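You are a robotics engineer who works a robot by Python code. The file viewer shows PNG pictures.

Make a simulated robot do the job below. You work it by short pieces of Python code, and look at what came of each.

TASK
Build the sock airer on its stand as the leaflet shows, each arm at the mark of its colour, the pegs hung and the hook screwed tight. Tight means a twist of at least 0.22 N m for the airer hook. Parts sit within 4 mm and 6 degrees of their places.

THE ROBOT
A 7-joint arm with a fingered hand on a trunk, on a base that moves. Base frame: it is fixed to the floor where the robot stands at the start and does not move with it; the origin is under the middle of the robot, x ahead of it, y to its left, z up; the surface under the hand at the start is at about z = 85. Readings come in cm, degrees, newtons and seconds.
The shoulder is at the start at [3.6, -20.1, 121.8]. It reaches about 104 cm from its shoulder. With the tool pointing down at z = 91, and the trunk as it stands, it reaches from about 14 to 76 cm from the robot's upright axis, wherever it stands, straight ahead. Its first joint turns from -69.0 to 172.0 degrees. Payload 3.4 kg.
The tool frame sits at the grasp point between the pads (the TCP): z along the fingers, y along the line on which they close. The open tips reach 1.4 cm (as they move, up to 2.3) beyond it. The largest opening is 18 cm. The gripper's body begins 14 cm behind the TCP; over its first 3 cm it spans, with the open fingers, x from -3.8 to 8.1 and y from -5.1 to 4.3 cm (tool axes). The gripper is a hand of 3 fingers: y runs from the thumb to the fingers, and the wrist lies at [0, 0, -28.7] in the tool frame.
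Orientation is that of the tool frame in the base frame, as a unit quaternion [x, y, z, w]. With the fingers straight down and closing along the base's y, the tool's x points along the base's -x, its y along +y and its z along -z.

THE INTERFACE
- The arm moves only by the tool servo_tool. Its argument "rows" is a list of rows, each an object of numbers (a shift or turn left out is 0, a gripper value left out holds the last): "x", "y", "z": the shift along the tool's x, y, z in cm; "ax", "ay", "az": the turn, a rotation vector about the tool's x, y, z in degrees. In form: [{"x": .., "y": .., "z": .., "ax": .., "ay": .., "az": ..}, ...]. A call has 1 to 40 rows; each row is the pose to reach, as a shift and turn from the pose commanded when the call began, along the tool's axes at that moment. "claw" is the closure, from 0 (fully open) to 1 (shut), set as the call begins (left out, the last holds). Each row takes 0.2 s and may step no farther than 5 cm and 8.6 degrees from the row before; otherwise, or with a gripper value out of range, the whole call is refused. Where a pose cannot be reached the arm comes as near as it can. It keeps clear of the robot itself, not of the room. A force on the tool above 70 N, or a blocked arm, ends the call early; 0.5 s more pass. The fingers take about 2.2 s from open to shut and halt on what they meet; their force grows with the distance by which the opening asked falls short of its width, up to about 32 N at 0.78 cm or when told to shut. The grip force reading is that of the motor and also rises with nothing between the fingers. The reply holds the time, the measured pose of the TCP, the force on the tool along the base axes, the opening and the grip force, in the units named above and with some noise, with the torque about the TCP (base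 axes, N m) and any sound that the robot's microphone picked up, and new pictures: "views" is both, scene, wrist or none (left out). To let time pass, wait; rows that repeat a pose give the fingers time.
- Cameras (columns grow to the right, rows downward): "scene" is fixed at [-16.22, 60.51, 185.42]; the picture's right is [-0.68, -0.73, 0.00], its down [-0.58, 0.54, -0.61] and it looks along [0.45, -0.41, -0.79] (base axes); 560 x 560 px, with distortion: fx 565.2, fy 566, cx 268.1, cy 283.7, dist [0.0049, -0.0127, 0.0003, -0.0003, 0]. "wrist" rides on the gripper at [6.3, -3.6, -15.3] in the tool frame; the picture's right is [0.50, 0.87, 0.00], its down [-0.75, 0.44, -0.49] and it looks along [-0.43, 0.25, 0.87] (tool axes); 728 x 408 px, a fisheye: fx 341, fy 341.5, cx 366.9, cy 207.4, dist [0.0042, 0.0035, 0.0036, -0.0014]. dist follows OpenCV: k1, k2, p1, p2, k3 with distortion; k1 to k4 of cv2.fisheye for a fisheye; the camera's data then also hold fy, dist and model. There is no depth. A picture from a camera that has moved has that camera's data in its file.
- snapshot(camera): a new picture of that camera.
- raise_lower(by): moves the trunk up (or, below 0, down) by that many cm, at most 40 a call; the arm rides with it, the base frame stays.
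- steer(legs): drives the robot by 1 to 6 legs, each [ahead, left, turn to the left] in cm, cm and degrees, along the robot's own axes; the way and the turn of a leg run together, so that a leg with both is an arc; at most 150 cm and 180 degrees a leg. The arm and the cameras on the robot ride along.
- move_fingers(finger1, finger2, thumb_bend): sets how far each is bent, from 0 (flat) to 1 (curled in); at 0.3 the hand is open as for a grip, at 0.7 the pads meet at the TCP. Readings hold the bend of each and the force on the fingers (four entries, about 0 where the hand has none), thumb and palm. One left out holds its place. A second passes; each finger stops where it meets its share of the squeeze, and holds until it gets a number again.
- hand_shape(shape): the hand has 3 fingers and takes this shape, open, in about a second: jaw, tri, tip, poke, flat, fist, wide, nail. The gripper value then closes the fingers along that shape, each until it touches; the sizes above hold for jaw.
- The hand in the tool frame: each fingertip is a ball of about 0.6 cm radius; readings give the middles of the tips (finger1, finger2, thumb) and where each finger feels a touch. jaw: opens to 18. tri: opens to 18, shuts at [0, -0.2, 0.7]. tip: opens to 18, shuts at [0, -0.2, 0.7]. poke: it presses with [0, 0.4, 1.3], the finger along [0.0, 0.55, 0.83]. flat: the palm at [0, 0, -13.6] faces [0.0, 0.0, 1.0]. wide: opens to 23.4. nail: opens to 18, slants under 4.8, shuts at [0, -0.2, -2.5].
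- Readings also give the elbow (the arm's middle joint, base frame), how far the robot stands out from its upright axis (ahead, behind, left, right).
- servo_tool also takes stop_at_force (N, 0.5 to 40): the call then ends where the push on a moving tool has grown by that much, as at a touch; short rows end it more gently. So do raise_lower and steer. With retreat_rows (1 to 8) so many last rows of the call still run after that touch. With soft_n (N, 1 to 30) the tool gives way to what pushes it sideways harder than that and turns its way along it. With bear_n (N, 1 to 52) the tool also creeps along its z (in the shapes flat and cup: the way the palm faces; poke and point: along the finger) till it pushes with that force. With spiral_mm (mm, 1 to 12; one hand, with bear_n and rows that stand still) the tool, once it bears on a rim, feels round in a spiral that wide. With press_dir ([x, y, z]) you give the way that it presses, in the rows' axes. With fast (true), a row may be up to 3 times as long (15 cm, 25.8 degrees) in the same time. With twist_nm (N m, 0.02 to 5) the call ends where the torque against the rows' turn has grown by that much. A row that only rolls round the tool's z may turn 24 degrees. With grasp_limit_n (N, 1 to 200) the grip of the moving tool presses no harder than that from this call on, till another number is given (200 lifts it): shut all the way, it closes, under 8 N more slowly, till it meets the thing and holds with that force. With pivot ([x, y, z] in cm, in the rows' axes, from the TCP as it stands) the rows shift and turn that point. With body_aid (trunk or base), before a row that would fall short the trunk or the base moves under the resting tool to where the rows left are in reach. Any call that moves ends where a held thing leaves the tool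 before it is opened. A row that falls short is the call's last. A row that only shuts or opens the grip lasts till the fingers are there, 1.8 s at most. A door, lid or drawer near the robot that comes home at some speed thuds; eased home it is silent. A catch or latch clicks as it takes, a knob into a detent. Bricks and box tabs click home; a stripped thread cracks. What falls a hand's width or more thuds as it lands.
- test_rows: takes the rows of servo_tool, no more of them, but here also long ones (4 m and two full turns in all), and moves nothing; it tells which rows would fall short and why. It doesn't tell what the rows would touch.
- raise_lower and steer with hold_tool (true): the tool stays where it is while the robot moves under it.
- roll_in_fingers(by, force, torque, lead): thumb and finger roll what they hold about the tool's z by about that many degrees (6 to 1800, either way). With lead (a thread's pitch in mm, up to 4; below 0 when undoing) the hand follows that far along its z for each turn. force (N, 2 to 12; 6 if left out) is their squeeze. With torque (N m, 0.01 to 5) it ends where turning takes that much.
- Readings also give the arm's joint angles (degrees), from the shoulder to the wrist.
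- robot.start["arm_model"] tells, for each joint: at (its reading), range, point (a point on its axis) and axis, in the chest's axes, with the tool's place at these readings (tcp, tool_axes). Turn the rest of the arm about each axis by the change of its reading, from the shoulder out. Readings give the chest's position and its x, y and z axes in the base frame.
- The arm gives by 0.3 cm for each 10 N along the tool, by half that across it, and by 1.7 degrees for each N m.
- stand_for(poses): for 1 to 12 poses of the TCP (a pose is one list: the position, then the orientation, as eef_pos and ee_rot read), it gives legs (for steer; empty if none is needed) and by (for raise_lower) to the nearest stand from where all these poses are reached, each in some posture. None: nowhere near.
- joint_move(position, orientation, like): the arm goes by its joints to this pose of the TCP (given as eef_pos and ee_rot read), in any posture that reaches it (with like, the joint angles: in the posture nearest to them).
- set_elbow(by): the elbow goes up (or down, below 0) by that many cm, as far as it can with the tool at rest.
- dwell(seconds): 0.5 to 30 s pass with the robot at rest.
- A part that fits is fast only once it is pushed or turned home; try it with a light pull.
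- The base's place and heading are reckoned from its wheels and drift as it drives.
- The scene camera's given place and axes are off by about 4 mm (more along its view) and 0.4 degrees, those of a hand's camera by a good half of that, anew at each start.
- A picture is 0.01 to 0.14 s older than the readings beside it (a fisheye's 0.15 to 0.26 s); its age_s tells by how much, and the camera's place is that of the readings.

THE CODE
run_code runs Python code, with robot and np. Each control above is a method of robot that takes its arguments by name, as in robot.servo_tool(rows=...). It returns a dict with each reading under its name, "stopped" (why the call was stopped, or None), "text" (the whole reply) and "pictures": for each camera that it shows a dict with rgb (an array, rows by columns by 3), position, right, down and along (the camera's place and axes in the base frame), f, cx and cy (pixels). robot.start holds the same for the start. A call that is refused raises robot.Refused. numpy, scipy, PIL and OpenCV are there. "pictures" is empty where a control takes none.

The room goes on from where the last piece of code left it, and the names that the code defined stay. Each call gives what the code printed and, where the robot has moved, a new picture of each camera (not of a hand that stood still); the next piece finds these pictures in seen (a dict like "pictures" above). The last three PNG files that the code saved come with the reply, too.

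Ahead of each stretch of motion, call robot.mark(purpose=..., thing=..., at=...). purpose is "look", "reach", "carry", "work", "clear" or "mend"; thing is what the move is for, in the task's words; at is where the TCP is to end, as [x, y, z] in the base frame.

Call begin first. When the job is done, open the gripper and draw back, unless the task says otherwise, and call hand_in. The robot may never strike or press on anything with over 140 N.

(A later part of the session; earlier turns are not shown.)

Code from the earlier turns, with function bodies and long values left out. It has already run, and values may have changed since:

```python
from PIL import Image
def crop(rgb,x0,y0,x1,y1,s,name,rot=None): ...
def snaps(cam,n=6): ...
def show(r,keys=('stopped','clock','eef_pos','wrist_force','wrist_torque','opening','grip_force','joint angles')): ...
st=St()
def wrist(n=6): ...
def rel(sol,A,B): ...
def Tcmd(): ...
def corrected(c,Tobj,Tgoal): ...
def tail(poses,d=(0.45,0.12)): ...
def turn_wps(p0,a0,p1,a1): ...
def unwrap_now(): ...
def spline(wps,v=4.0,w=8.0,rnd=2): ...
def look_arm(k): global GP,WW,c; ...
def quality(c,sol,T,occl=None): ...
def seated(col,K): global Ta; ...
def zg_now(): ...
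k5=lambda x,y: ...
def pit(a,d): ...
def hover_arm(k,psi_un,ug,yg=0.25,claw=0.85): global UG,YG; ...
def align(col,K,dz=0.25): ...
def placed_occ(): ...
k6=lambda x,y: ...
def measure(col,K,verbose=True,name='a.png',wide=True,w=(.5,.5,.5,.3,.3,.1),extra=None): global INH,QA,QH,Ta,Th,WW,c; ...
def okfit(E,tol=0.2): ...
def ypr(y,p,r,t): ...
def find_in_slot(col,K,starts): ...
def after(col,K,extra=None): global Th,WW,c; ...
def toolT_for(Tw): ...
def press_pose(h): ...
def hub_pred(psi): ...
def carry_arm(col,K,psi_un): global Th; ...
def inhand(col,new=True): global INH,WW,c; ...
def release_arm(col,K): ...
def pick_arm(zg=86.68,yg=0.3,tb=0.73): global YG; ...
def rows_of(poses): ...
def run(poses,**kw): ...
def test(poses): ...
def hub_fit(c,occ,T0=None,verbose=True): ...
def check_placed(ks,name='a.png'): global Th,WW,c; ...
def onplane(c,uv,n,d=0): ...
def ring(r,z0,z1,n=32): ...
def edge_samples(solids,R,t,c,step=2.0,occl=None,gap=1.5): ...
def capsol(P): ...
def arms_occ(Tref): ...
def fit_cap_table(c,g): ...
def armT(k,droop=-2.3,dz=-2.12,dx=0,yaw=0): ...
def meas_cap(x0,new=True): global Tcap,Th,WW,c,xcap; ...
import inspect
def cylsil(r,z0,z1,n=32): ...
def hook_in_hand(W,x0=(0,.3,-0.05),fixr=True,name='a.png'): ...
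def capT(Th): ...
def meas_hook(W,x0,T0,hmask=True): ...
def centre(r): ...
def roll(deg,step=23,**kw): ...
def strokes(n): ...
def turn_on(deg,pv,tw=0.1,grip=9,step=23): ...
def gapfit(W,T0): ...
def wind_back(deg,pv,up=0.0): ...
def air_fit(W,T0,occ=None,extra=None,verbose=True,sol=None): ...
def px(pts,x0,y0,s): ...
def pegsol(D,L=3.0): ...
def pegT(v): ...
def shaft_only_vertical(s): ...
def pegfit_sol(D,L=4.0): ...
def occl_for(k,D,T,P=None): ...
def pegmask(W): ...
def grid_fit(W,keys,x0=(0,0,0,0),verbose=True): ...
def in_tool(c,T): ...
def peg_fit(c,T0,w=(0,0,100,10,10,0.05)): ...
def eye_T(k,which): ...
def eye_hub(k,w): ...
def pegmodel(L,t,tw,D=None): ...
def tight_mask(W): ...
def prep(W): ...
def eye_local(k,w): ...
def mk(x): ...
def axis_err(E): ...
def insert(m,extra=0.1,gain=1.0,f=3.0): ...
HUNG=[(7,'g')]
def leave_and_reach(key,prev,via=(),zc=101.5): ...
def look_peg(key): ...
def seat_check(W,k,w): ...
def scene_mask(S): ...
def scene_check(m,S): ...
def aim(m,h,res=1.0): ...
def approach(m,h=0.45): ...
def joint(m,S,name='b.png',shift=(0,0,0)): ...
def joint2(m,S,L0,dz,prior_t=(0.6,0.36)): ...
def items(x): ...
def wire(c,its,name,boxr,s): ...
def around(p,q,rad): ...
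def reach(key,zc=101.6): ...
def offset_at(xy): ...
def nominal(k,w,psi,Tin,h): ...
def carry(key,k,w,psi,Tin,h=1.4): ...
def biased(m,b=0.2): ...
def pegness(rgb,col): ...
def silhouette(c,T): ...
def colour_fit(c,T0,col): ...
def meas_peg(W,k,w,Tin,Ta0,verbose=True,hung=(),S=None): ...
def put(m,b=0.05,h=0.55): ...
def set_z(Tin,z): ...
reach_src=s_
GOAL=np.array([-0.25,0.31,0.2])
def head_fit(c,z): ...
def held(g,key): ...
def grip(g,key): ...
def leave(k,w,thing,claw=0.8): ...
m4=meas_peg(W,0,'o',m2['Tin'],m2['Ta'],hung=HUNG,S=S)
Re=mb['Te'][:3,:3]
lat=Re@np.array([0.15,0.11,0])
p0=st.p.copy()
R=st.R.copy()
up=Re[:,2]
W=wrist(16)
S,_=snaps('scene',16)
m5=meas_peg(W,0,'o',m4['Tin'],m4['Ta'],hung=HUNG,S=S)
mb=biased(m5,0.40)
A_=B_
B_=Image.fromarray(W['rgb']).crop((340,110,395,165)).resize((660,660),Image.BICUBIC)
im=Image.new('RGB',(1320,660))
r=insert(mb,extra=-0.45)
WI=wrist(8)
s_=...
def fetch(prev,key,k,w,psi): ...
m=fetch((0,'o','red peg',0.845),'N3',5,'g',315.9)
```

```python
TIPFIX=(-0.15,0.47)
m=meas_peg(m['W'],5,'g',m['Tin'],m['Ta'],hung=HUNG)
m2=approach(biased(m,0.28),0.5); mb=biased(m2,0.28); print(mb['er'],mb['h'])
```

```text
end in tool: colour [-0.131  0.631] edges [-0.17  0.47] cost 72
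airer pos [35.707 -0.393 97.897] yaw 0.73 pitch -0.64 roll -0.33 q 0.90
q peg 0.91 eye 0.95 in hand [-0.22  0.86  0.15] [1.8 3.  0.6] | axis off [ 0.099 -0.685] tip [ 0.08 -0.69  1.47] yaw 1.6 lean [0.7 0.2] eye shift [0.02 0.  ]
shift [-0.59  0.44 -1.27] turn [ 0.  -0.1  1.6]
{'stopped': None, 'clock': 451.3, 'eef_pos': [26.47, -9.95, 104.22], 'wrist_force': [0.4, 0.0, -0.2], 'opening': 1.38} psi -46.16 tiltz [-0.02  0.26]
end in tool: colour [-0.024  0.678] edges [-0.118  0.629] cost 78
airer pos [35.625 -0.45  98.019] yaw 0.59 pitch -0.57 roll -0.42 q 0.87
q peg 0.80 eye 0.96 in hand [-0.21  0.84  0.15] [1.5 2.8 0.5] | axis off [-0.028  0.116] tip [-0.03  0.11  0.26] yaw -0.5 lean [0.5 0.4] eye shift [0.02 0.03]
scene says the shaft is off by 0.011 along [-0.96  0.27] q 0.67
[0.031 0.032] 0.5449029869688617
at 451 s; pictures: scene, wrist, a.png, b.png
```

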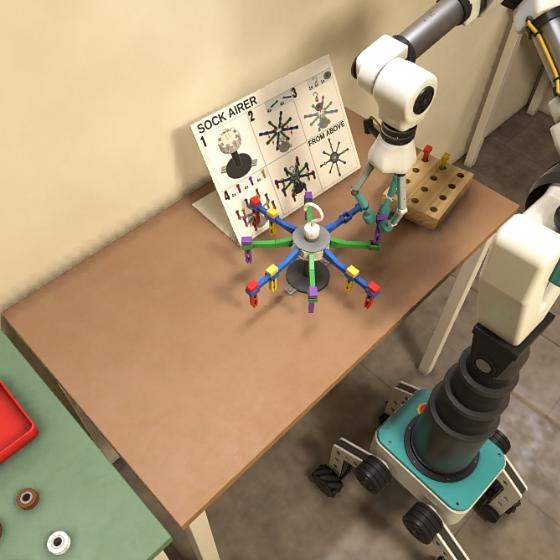

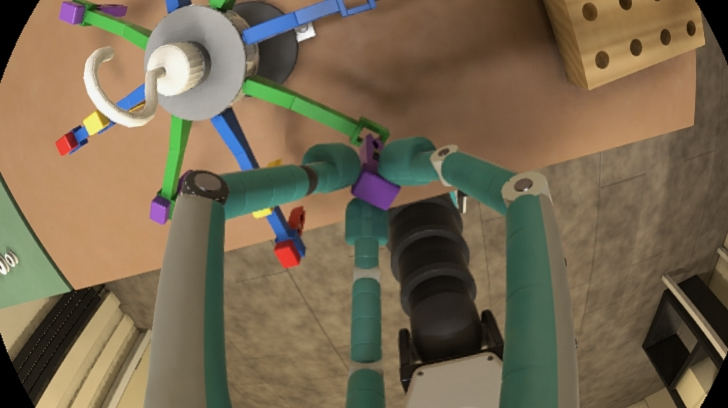

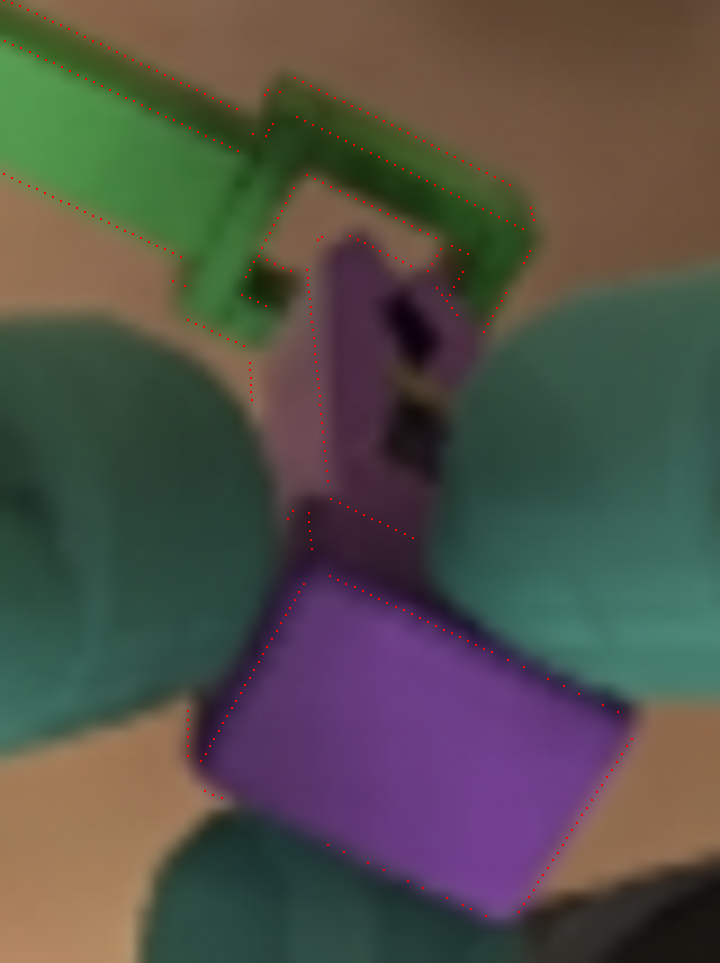

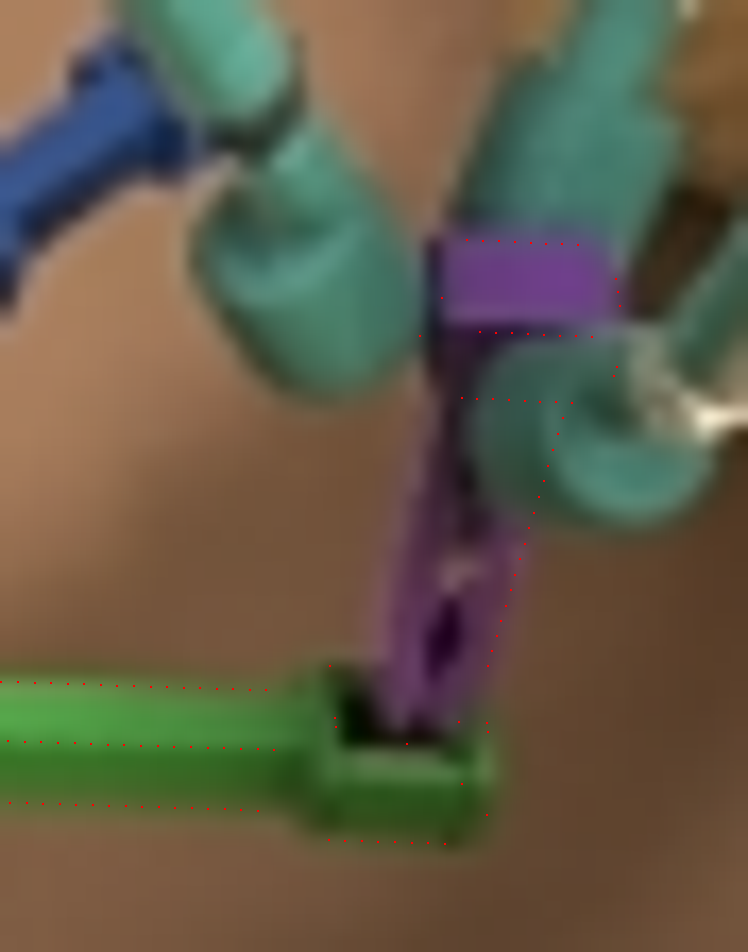

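```python
TIPFIX=(-0.09,0.63)
m2=meas_peg(m2['W'],5,'g',m2['Tin'],m2['Ta'],hung=HUNG); mb=biased(m2,0.28); print(mb['er'],mb['h']); TIPFIX=None
r=insert(mb,extra=-0.35); show(r); print(r['finger forces'])
WI=wrist(8); crop(WI['rgb'],290,90,450,250,5,'c.png')
```

```text
end in tool: colour [-0.032  0.677] edges [-0.118  0.629] cost 78
airer pos [35.625 -0.45  98.022] yaw 0.60 pitch -0.57 roll -0.43 q 0.87
q peg 0.80 eye 0.96 in hand [-0.21  0.84  0.15] [1.5 1.6 1. ] | axis off [-0.204  0.057] tip [-0.2   0.06  0.26] yaw -0.5 lean [-0.7 -0. ] eye shift [0.02 0.03]
[-0.149 -0.028] 0.5425335719881748
went down 6.49 of 6.93
{'stopped': None, 'clock': 454.9, 'eef_pos': [26.88, -9.71, 97.73], 'wrist_force': [-1.5, 0.2, 1.4], 'wrist_torque': [0.01, 0.02, 0.0], 'opening': 1.35, 'grip_force': 9.0, 'joint angles': [122.6, 20.3, -109.4, 119.9, -69.5, 69.9, 46.9]} psi -46.16 tiltz [-0.02  0.26]
[9.0, 9.2, 0.1, 0.1, 5.0, 0.0]
at 455 s; pictures: scene, wrist, a.png, c.png
```

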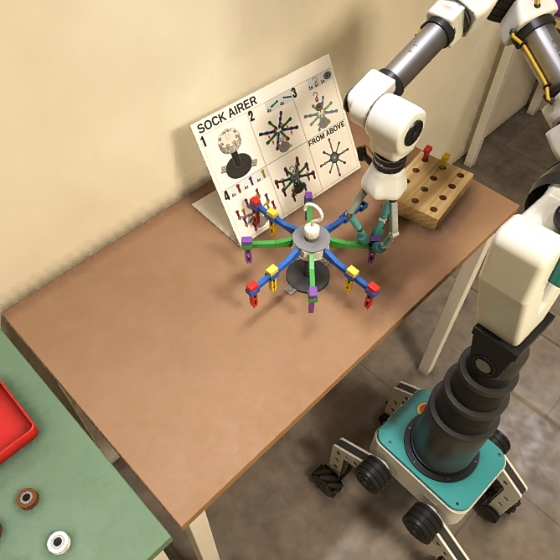

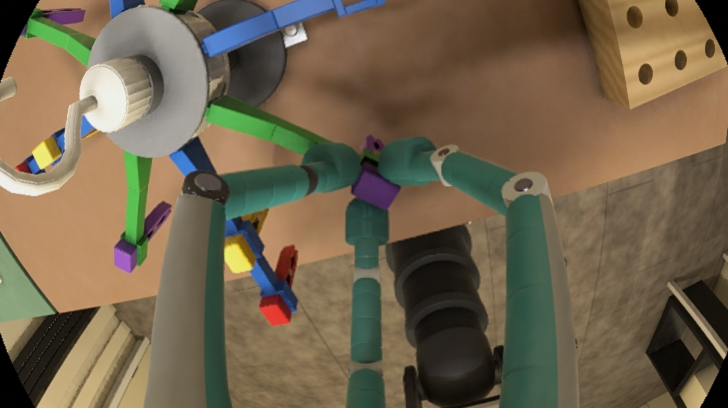

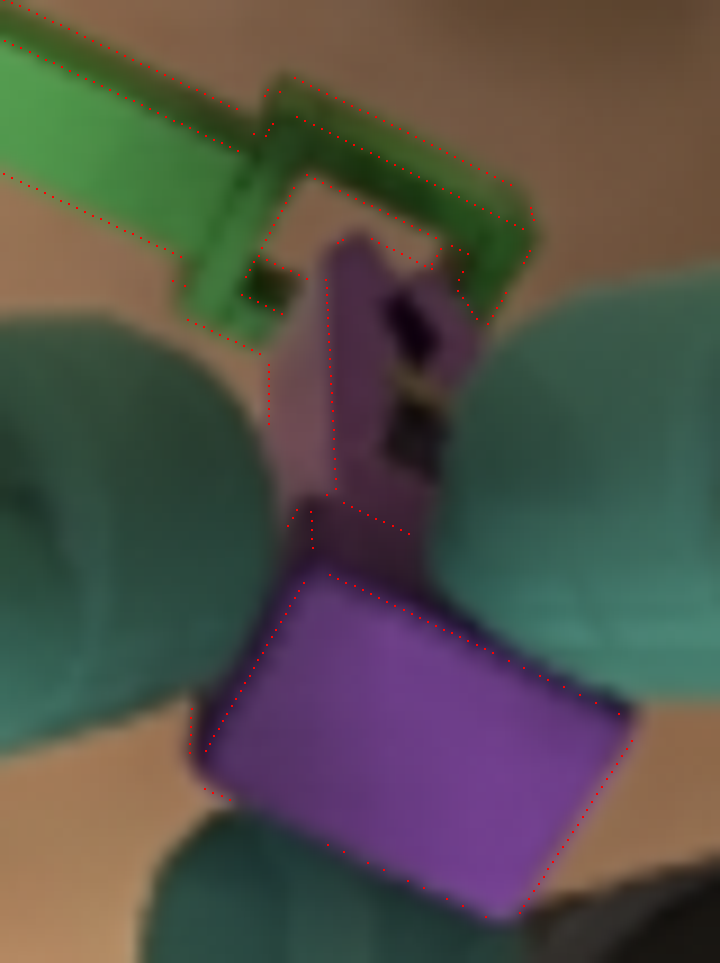

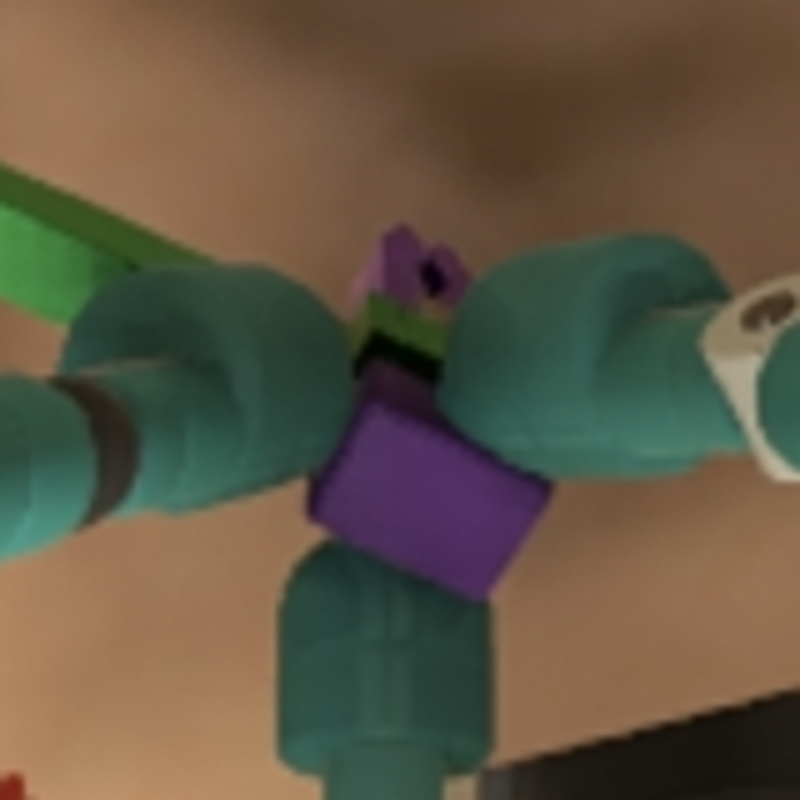

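```python
m=fetch((5,'g','purple peg'),'F3',6,'o',360.9)
```

```text
17 every row is in reach nearest to hook 14.1
{'stopped': None, 'clock': 460.3, 'eef_pos': [39.76, -47.39, 93.49], 'wrist_force': [-1.0, -0.8, 0.5], 'wrist_torque': [0.01, -0.02, 0.02], 'opening': 3.67, 'grip_force': 0.1, 'joint angles': [115.3, 72.6, -113.2, 106.5, -84.9, 86.1, -68.1]} psi 9.98 tiltz [0. 0.]
grid shift [-0.05  0.04  0.05] pos [ 37.022 -47.818  93.36 ] yaw -0.25 pitch 0.00 roll -0.00 q 0.66
peg in hand [-0.32  0.03  0.23] [-1.9  0.  -0.1] q 0.64
grip 1.51 9.1 [7.0, 7.9, 0.1, 0.0, 7.3, 0.1] [[1.01, 0.55, 0.67], [-1.29, 0.65, 0.69], [-0.05, -1.11, 0.58]]
held [array([-0.28,  0.59,  0.14]), array([2.18, 2.2 , 0.16])] q 0.66
18 every row is in reach nearest to hook 16.6 lowest over airer 107.0
{'stopped': None, 'clock': 465.9, 'eef_pos': [36.75, -17.01, 105.21], 'wrist_force': [-0.4, 0.1, 0.7], 'wrist_torque': [-0.02, -0.01, -0.03], 'opening': 1.43, 'grip_force': 8.8, 'joint angles': [122.5, 33.4, -104.9, 108.2, -67.0, 84.5, -19.0]} psi -0.92 tiltz [0.12 0.11]
end in tool: colour [-0.078  0.504] edges [-0.115  0.426] cost 50
airer pos [35.822 -0.472 97.798] yaw 0.85 pitch -0.15 roll 0.00 q 0.87
q peg 0.74 eye 0.95 in hand [-0.34  0.74  0.15] [1.1 2.1 1.9] | axis off [-0.013 -0.6  ] tip [-0.01 -0.54  1.39] yaw -0.8 lean [-0.1 -1.9] eye shift [ 0.03 -0.03]
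scene says the shaft is off by -0.187 along [-0.54  0.84] q 0.83
at 466 s; pictures: scene, wrist, c.png, a.png, b.png
```

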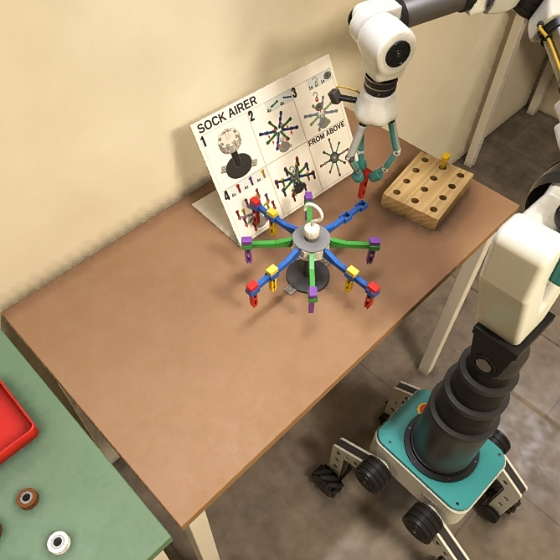

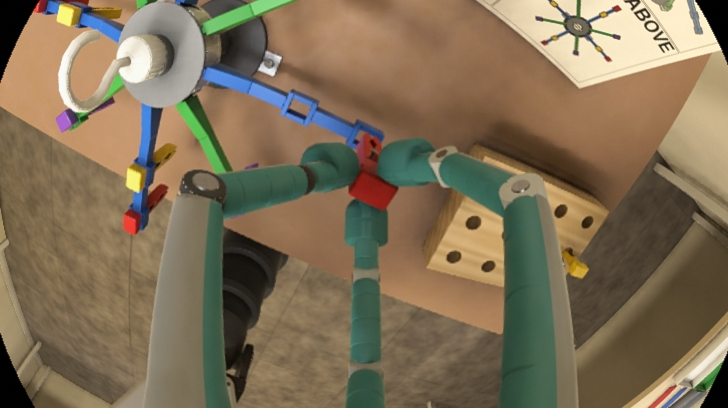

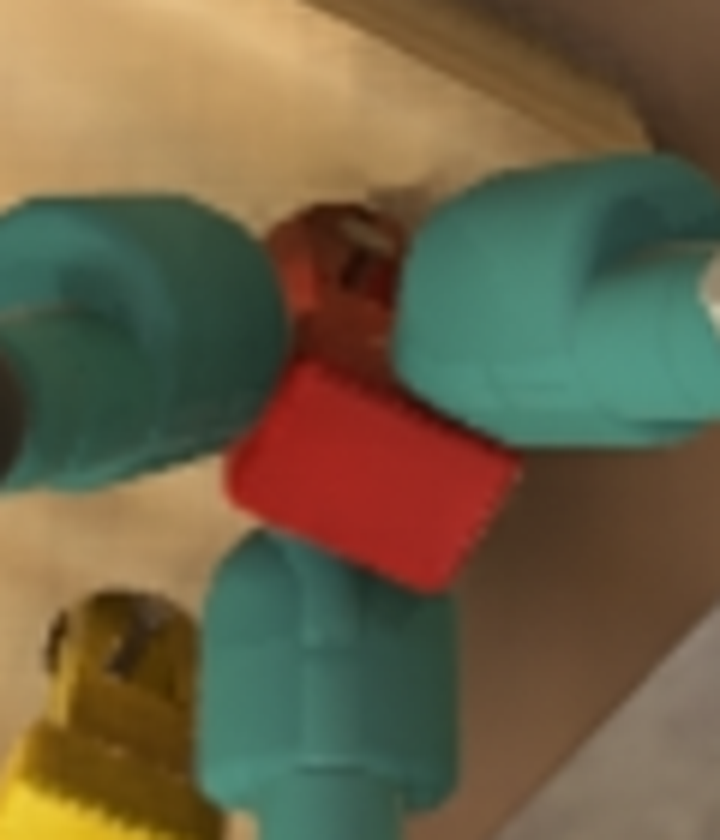

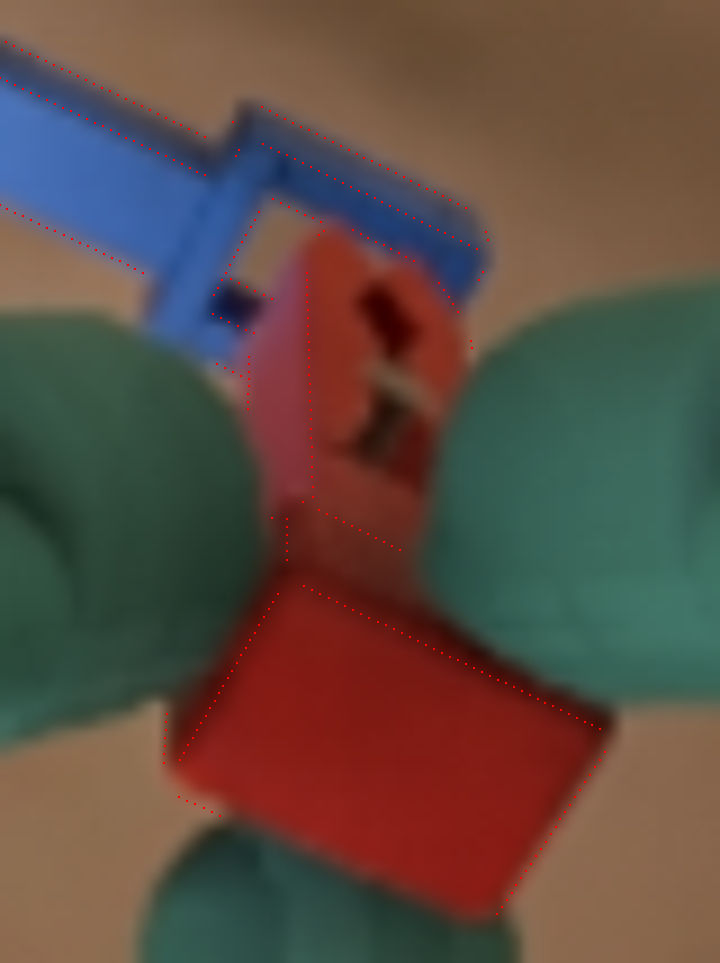

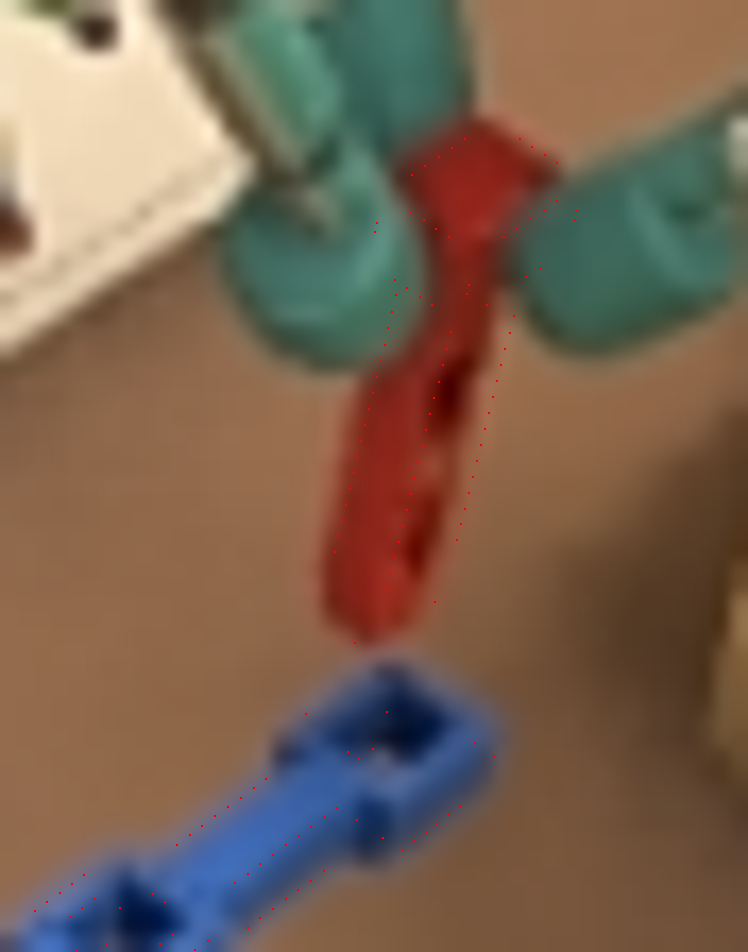

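```python
m2=approach(biased(m,0.38),0.5); mb=biased(m2,0.38); print(mb['er'],mb['h'])
```

```text
shift [-0.56 -0.02 -1.27] turn [-0.  -0.9 -0.8]
{'stopped': None, 'clock': 467.2, 'eef_pos': [36.18, -17.04, 104.08], 'wrist_force': [-0.8, -0.7, -0.5], 'opening': 1.53} psi -0.23 tiltz [-1.03  0.  ]
end in tool: colour [-0.194  0.482] edges [-0.244  0.424] cost 56
airer pos [35.949 -0.48  97.916] yaw 0.87 pitch -0.32 roll -0.03 q 0.89
q peg 0.70 eye 0.96 in hand [-0.32  0.73  0.15] [1.1 2.1 0.8] | axis off [-0.094  0.311] tip [-0.09  0.31  0.2 ] yaw -0.2 lean [-0.1  0.5] eye shift [ 0.03 -0.01]
scene says the shaft is off by -0.176 along [-0.53  0.85] q 0.94
[-0.017  0.195] 0.5772450218225096
at 467 s; pictures: scene, wrist, a.png, b.png
```

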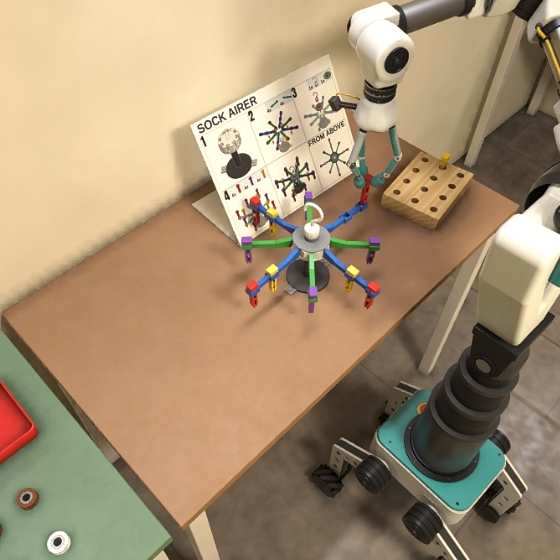

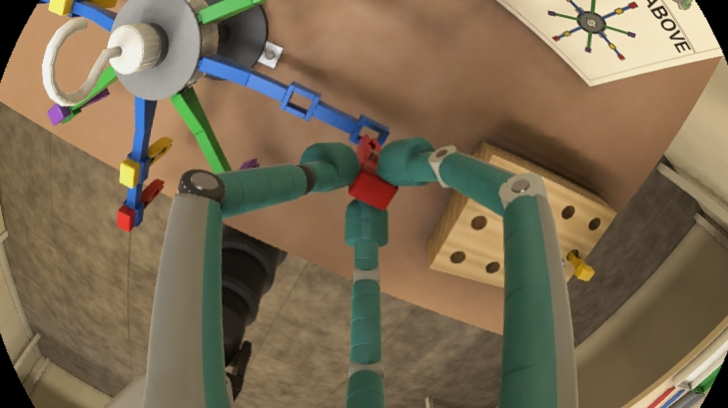

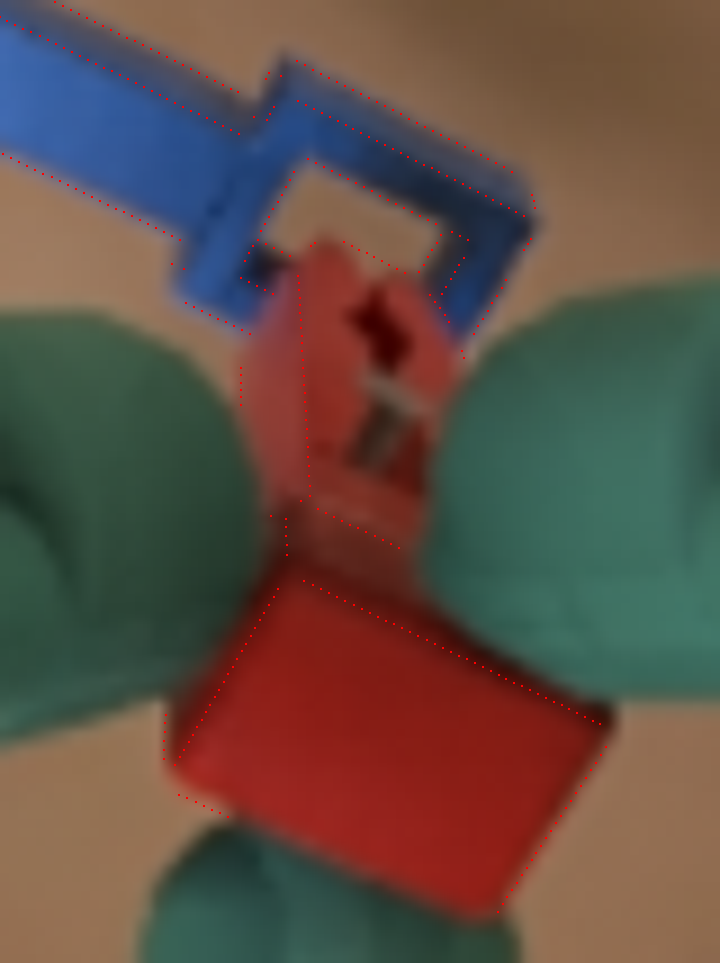

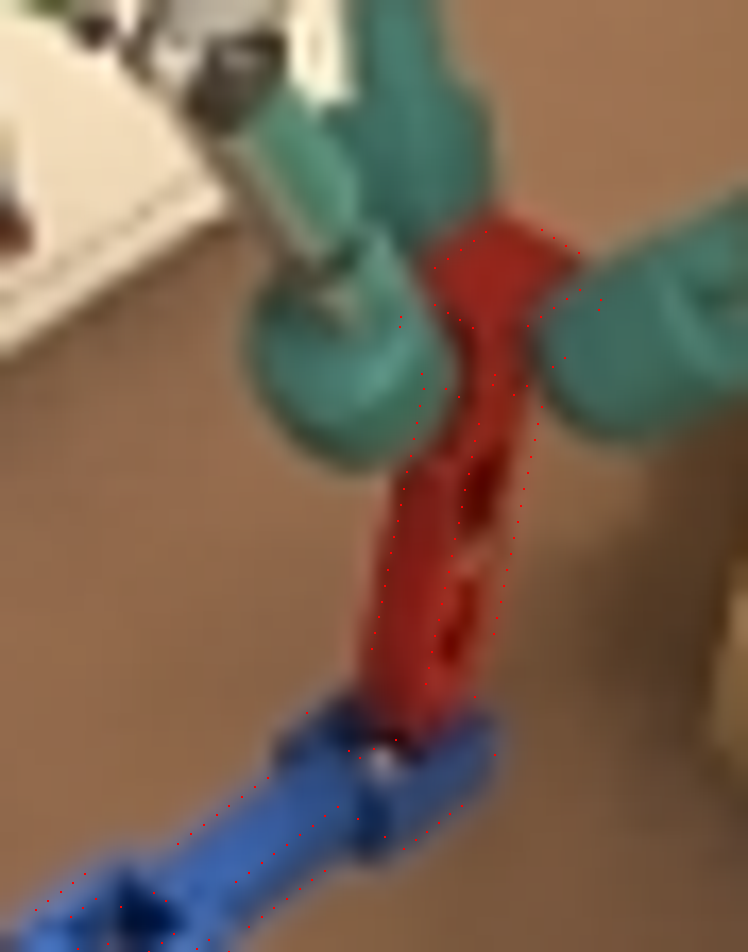

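```python
Re=mb['Te'][:3,:3]; lat=Re@np.array([0.0,-0.17,0]); p0=st.p.copy(); R=st.R.copy(); ax=Re@mb['a']
r=run([(p0+ax*0.08+lat,R),(p0+ax*0.18+lat,R),(p0+ax*0.22+lat,R)],stop_at_force=2.5); show(r)
W=wrist(12); S,_=snaps('scene',12); m3=meas_peg(W,6,'o',m2['Tin'],m2['Ta'],hung=HUNG,S=S); mb=biased(m3,0.42); print(mb['er'],mb['h'])
```

```text
{'stopped': None, 'clock': 468.0, 'eef_pos': [36.23, -17.05, 103.85], 'wrist_force': [0.3, -0.5, 0.8], 'wrist_torque': [0.01, 0.01, -0.02], 'opening': 1.53, 'grip_force': 9.0, 'joint angles': [122.2, 33.2, -106.5, 108.7, -66.7, 83.2, -19.8]} psi -0.23 tiltz [-1.03  0.  ]
end in tool: colour [-0.198  0.476] edges [-0.246  0.42 ] cost 51
airer pos [35.828 -0.655 97.824] yaw 0.89 pitch -0.19 roll 0.06 q 0.90
q peg 0.74 eye 0.97 in hand [-0.32  0.73  0.15] [1.2 2.2 0.8] | axis off [-0.036  0.156] tip [-0.04  0.15 -0.03] yaw -0.2 lean [-0.   0.4] eye shift [ 0.03 -0.01]
scene says the shaft is off by -0.175 along [-0.54  0.84] q 1.00
[0.049 0.028] 0.3864173956397696
at 468 s; pictures: scene, wrist, a.png, b.png
```

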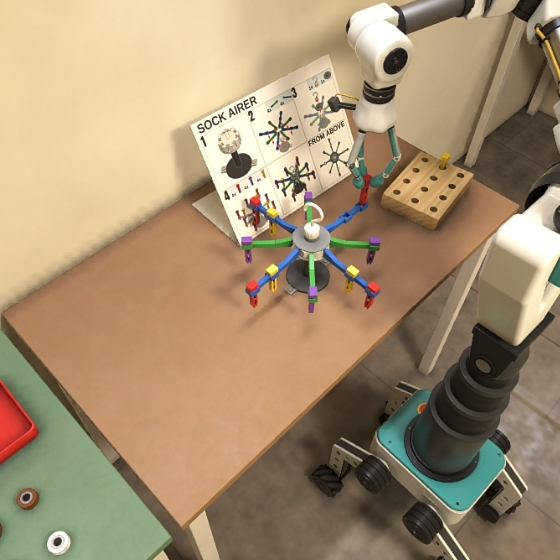

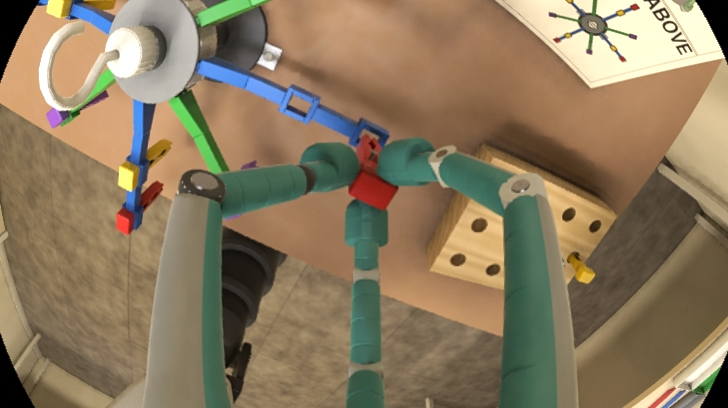

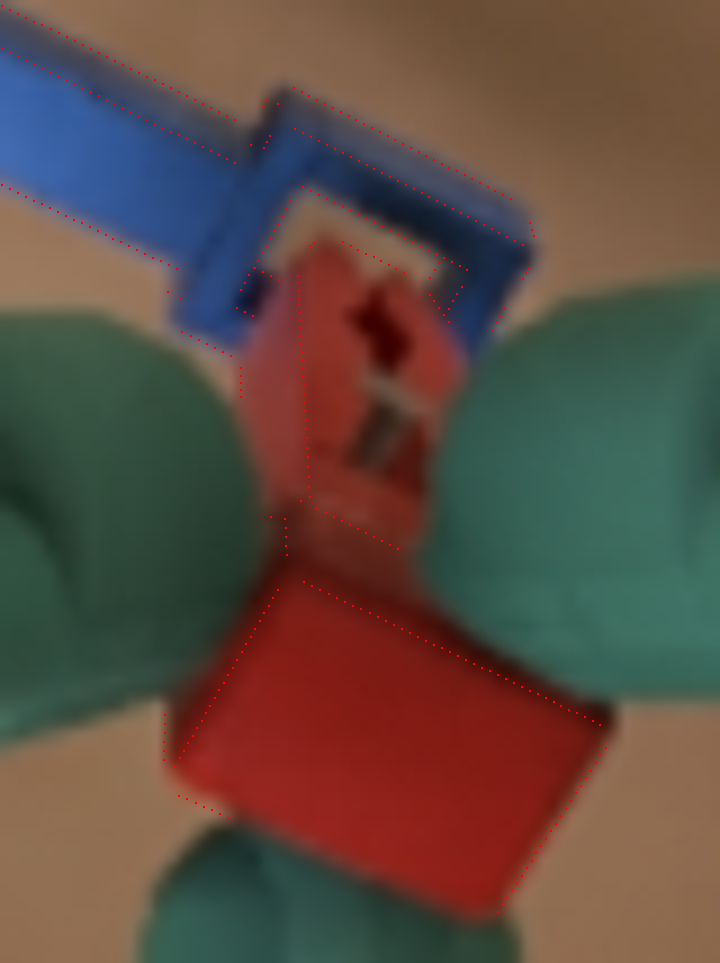

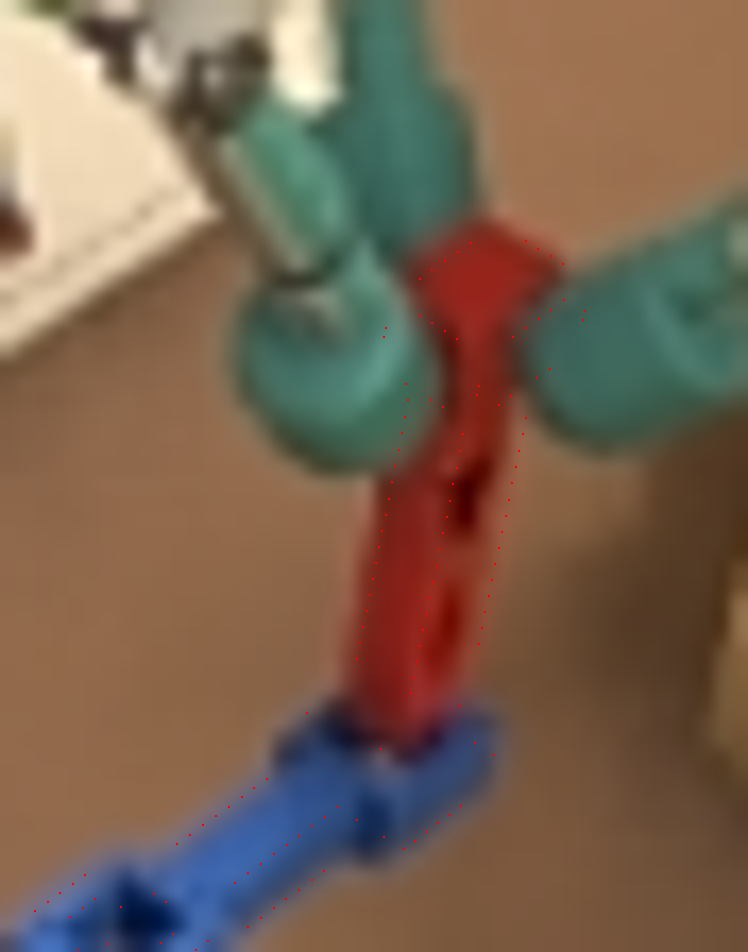

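```python
mb['er']=np.array([0.04,0.02])
r=insert(mb,extra=-0.5); show(r); print(r['finger forces'])
WI=wrist(8); crop(WI['rgb'],290,90,450,250,5,'c.png')
```

```text
went down 6.31 of 6.78
{'stopped': None, 'clock': 471.8, 'eef_pos': [36.23, -16.94, 97.54], 'wrist_force': [0.7, -0.2, 0.0], 'wrist_torque': [0.02, -0.03, -0.01], 'opening': 1.43, 'grip_force': 9.5, 'joint angles': [117.8, 32.4, -110.0, 110.8, -72.2, 77.7, -17.5]} psi -0.23 tiltz [-1.03  0.  ]
[9.5, 9.7, 0.0, 0.0, 4.2, 0.0]
at 472 s; pictures: scene, wrist, c.png
```

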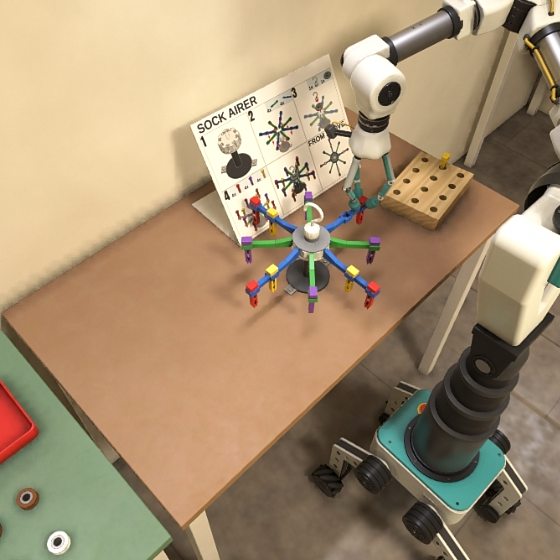

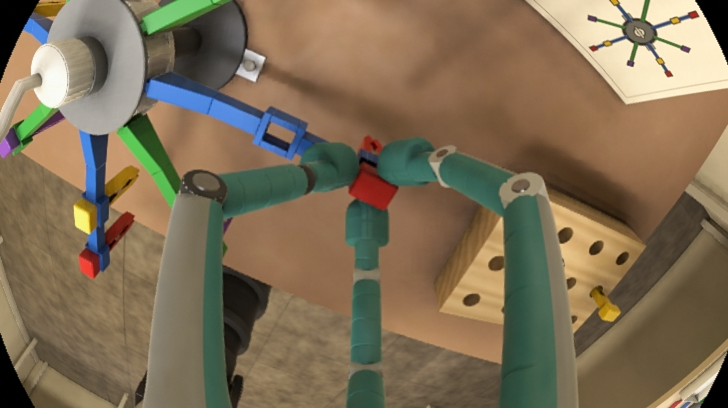

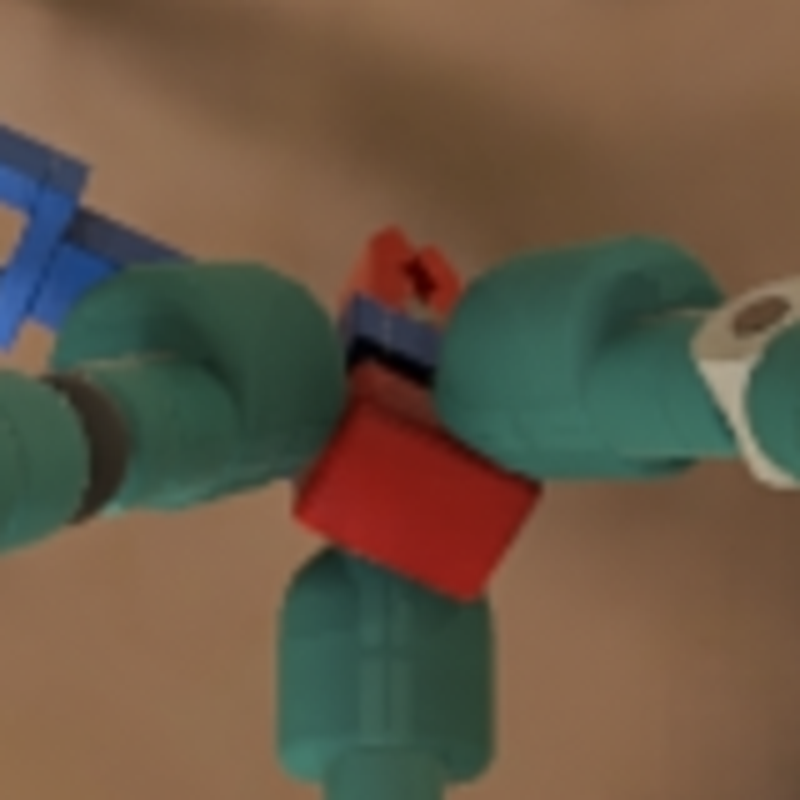

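```python
exec(reach_src.replace("r=run(ps); show(r)","r=run(ps,claw=0.8); show(r)").replace("[0.10,0.16]","[0.0,0.38]"))
m=fetch((6,'o','red peg'),'M3',6,'i',360.9)
```

```text
15 every row is in reach nearest to hook 18.8
{'stopped': None, 'clock': 476.5, 'eef_pos': [34.75, -48.01, 93.65], 'wrist_force': [0.3, 0.4, 0.4], 'wrist_torque': [-0.04, -0.02, -0.03], 'opening': 3.69, 'grip_force': 0.1, 'joint angles': [117.3, 79.5, -113.6, 114.5, -86.4, 88.5, -66.3]} psi 9.98 tiltz [-0.23 -0.02]
grid shift [-0.01  0.01  0.05] pos [ 34.596 -48.272  93.358] yaw -0.02 pitch -0.00 roll -0.00 q 0.74
peg in hand [-0.2   0.24  0.29] [-0.6  0.   0.3] q 0.73
grip 1.74 9.0 [7.2, 7.2, 0.1, 0.1, 7.0, 0.1] [[1.2, 0.61, 0.69], [-1.23, 0.69, 0.74], [-0.06, -1.21, 0.59]]
held [array([-0.22,  0.38,  0.15]), array([ 1.28,  0.56, -0.1 ])] q 0.82
19 every row is in reach nearest to hook 11.2 lowest over airer 106.9
{'stopped': None, 'clock': 482.1, 'eef_pos': [36.07, -11.65, 105.59], 'wrist_force': [0.2, 0.5, -0.4], 'wrist_torque': [-0.01, -0.02, 0.0], 'opening': 1.68, 'grip_force': 9.2, 'joint angles': [123.7, 25.9, -105.6, 105.5, -64.3, 81.1, -16.3]} psi -0.23 tiltz [0.12 0.92]
end in tool: colour [-0.073  0.351] edges [-0.142  0.291] cost 79
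airer pos [35.805 -0.478 97.746] yaw 0.76 pitch -0.24 roll 0.26 q 0.87
q peg 0.83 eye 0.93 in hand [-0.23  0.51  0.15] [-0.5  1.4  0.9] | axis off [ 0.142 -0.027] tip [0.15 0.   1.56] yaw -1.8 lean [-0.2 -0.9] eye shift [ 0.02 -0.04]
scene says the shaft is off by -0.050 along [-0.56  0.83] q 1.00
at 482 s; pictures: scene, wrist, c.png, a.png, b.png
```

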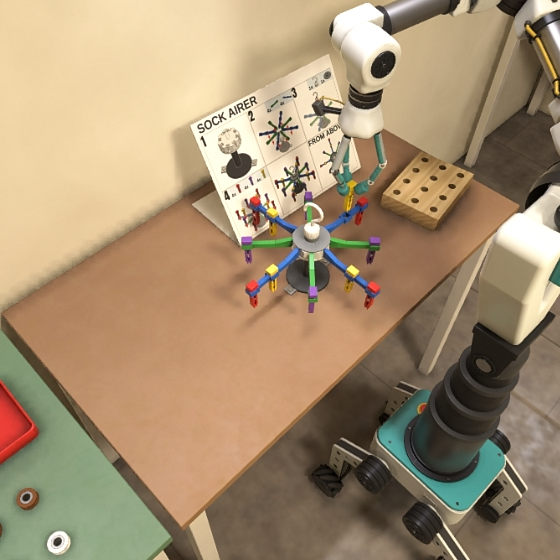

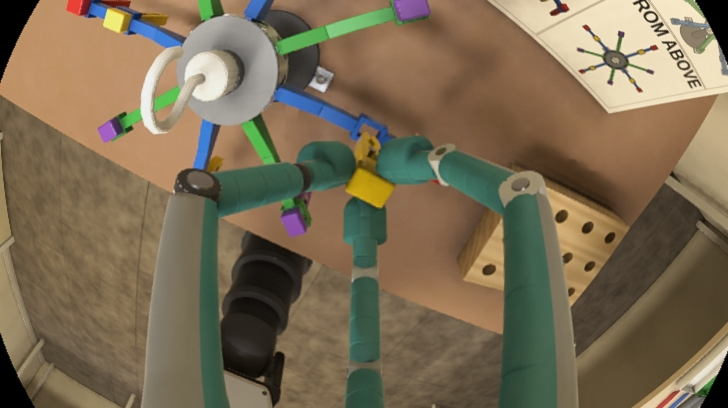

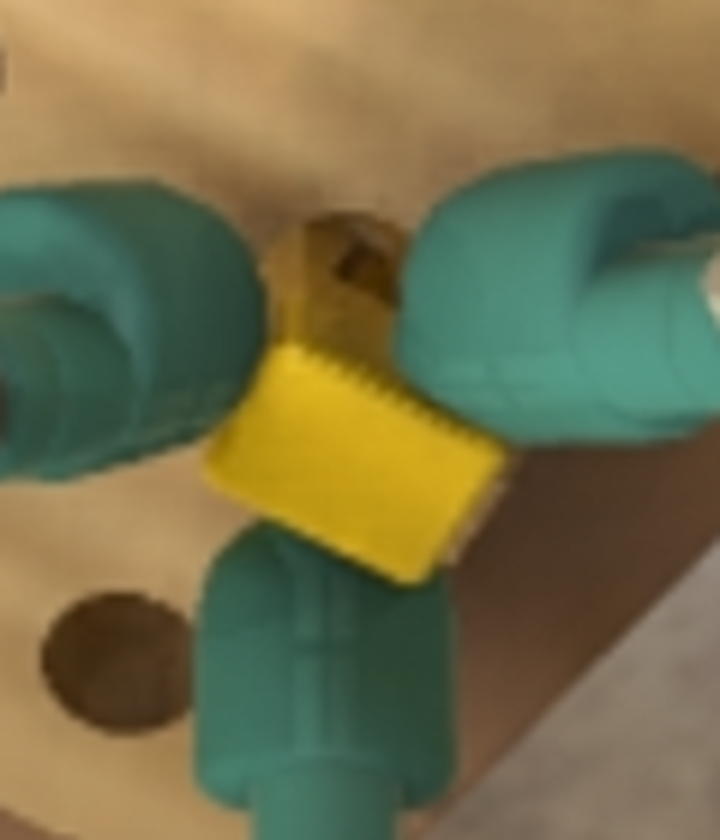

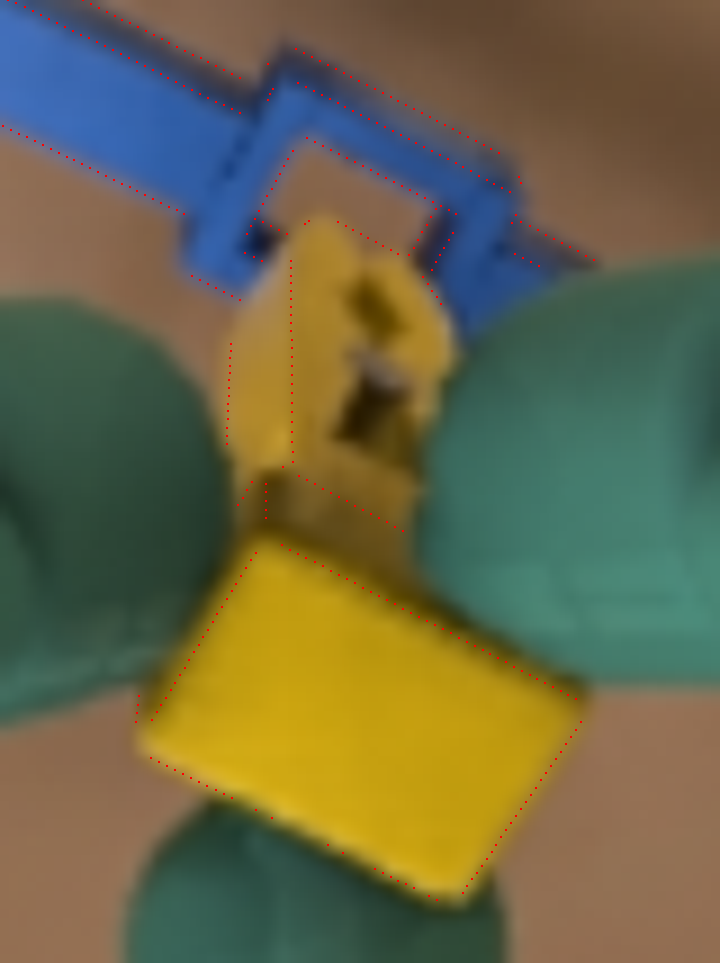

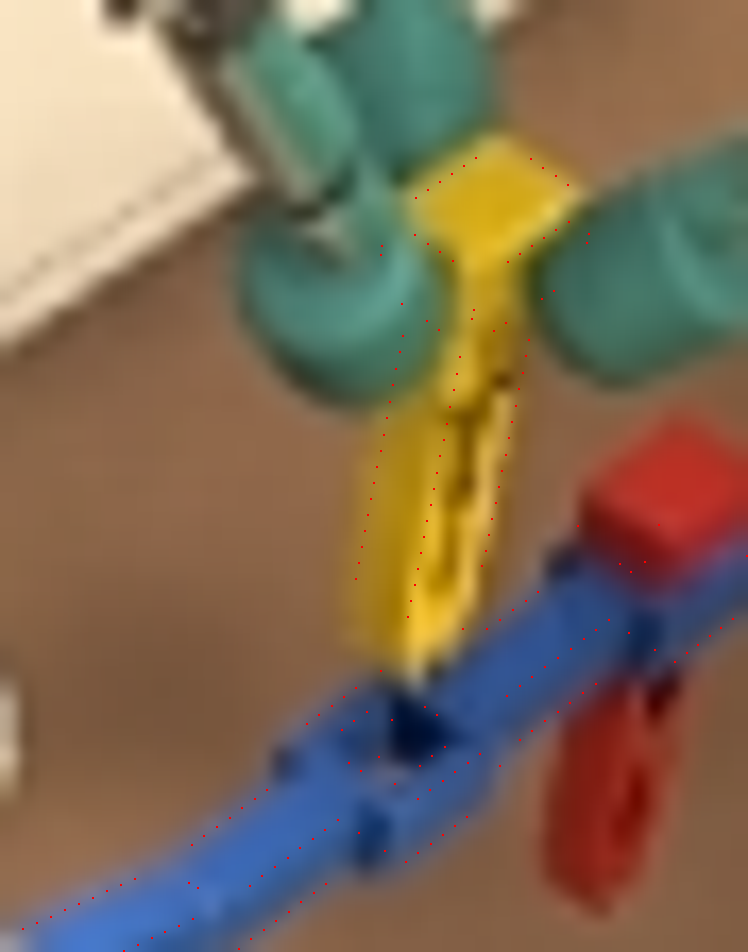

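```python
m2=approach(biased(m,0.25),0.5); mb=biased(m2,0.25); print(mb['er'],mb['h'],mb['a'])
```

```text
shift [-0.09 -0.14 -1.31] turn [-0.   0.  -1.8]
{'stopped': None, 'clock': 483.4, 'eef_pos': [35.85, -11.92, 104.15], 'wrist_force': [-1.0, -0.1, 0.8], 'opening': 1.67} psi 1.37 tiltz [-0.01  0.92]
end in tool: colour [-0.089  0.437] edges [-0.163  0.314] cost 90
airer pos [35.689 -0.528 97.739] yaw 0.79 pitch -0.21 roll 0.02 q 0.84
q peg 0.78 eye 0.94 in hand [-0.23  0.53  0.15] [-0.5  1.2  0.8] | axis off [-0.069  0.126] tip [-0.07  0.13  0.17] yaw -0.2 lean [-0.1 -0.6] eye shift [ 0.02 -0.04]
scene says the shaft is off by -0.107 along [-0.56  0.83] q 1.00
[-0.022  0.053] 0.4217042902991892 [-0.002 -0.011 -1.   ]
at 483 s; pictures: scene, wrist, a.png, b.png
```

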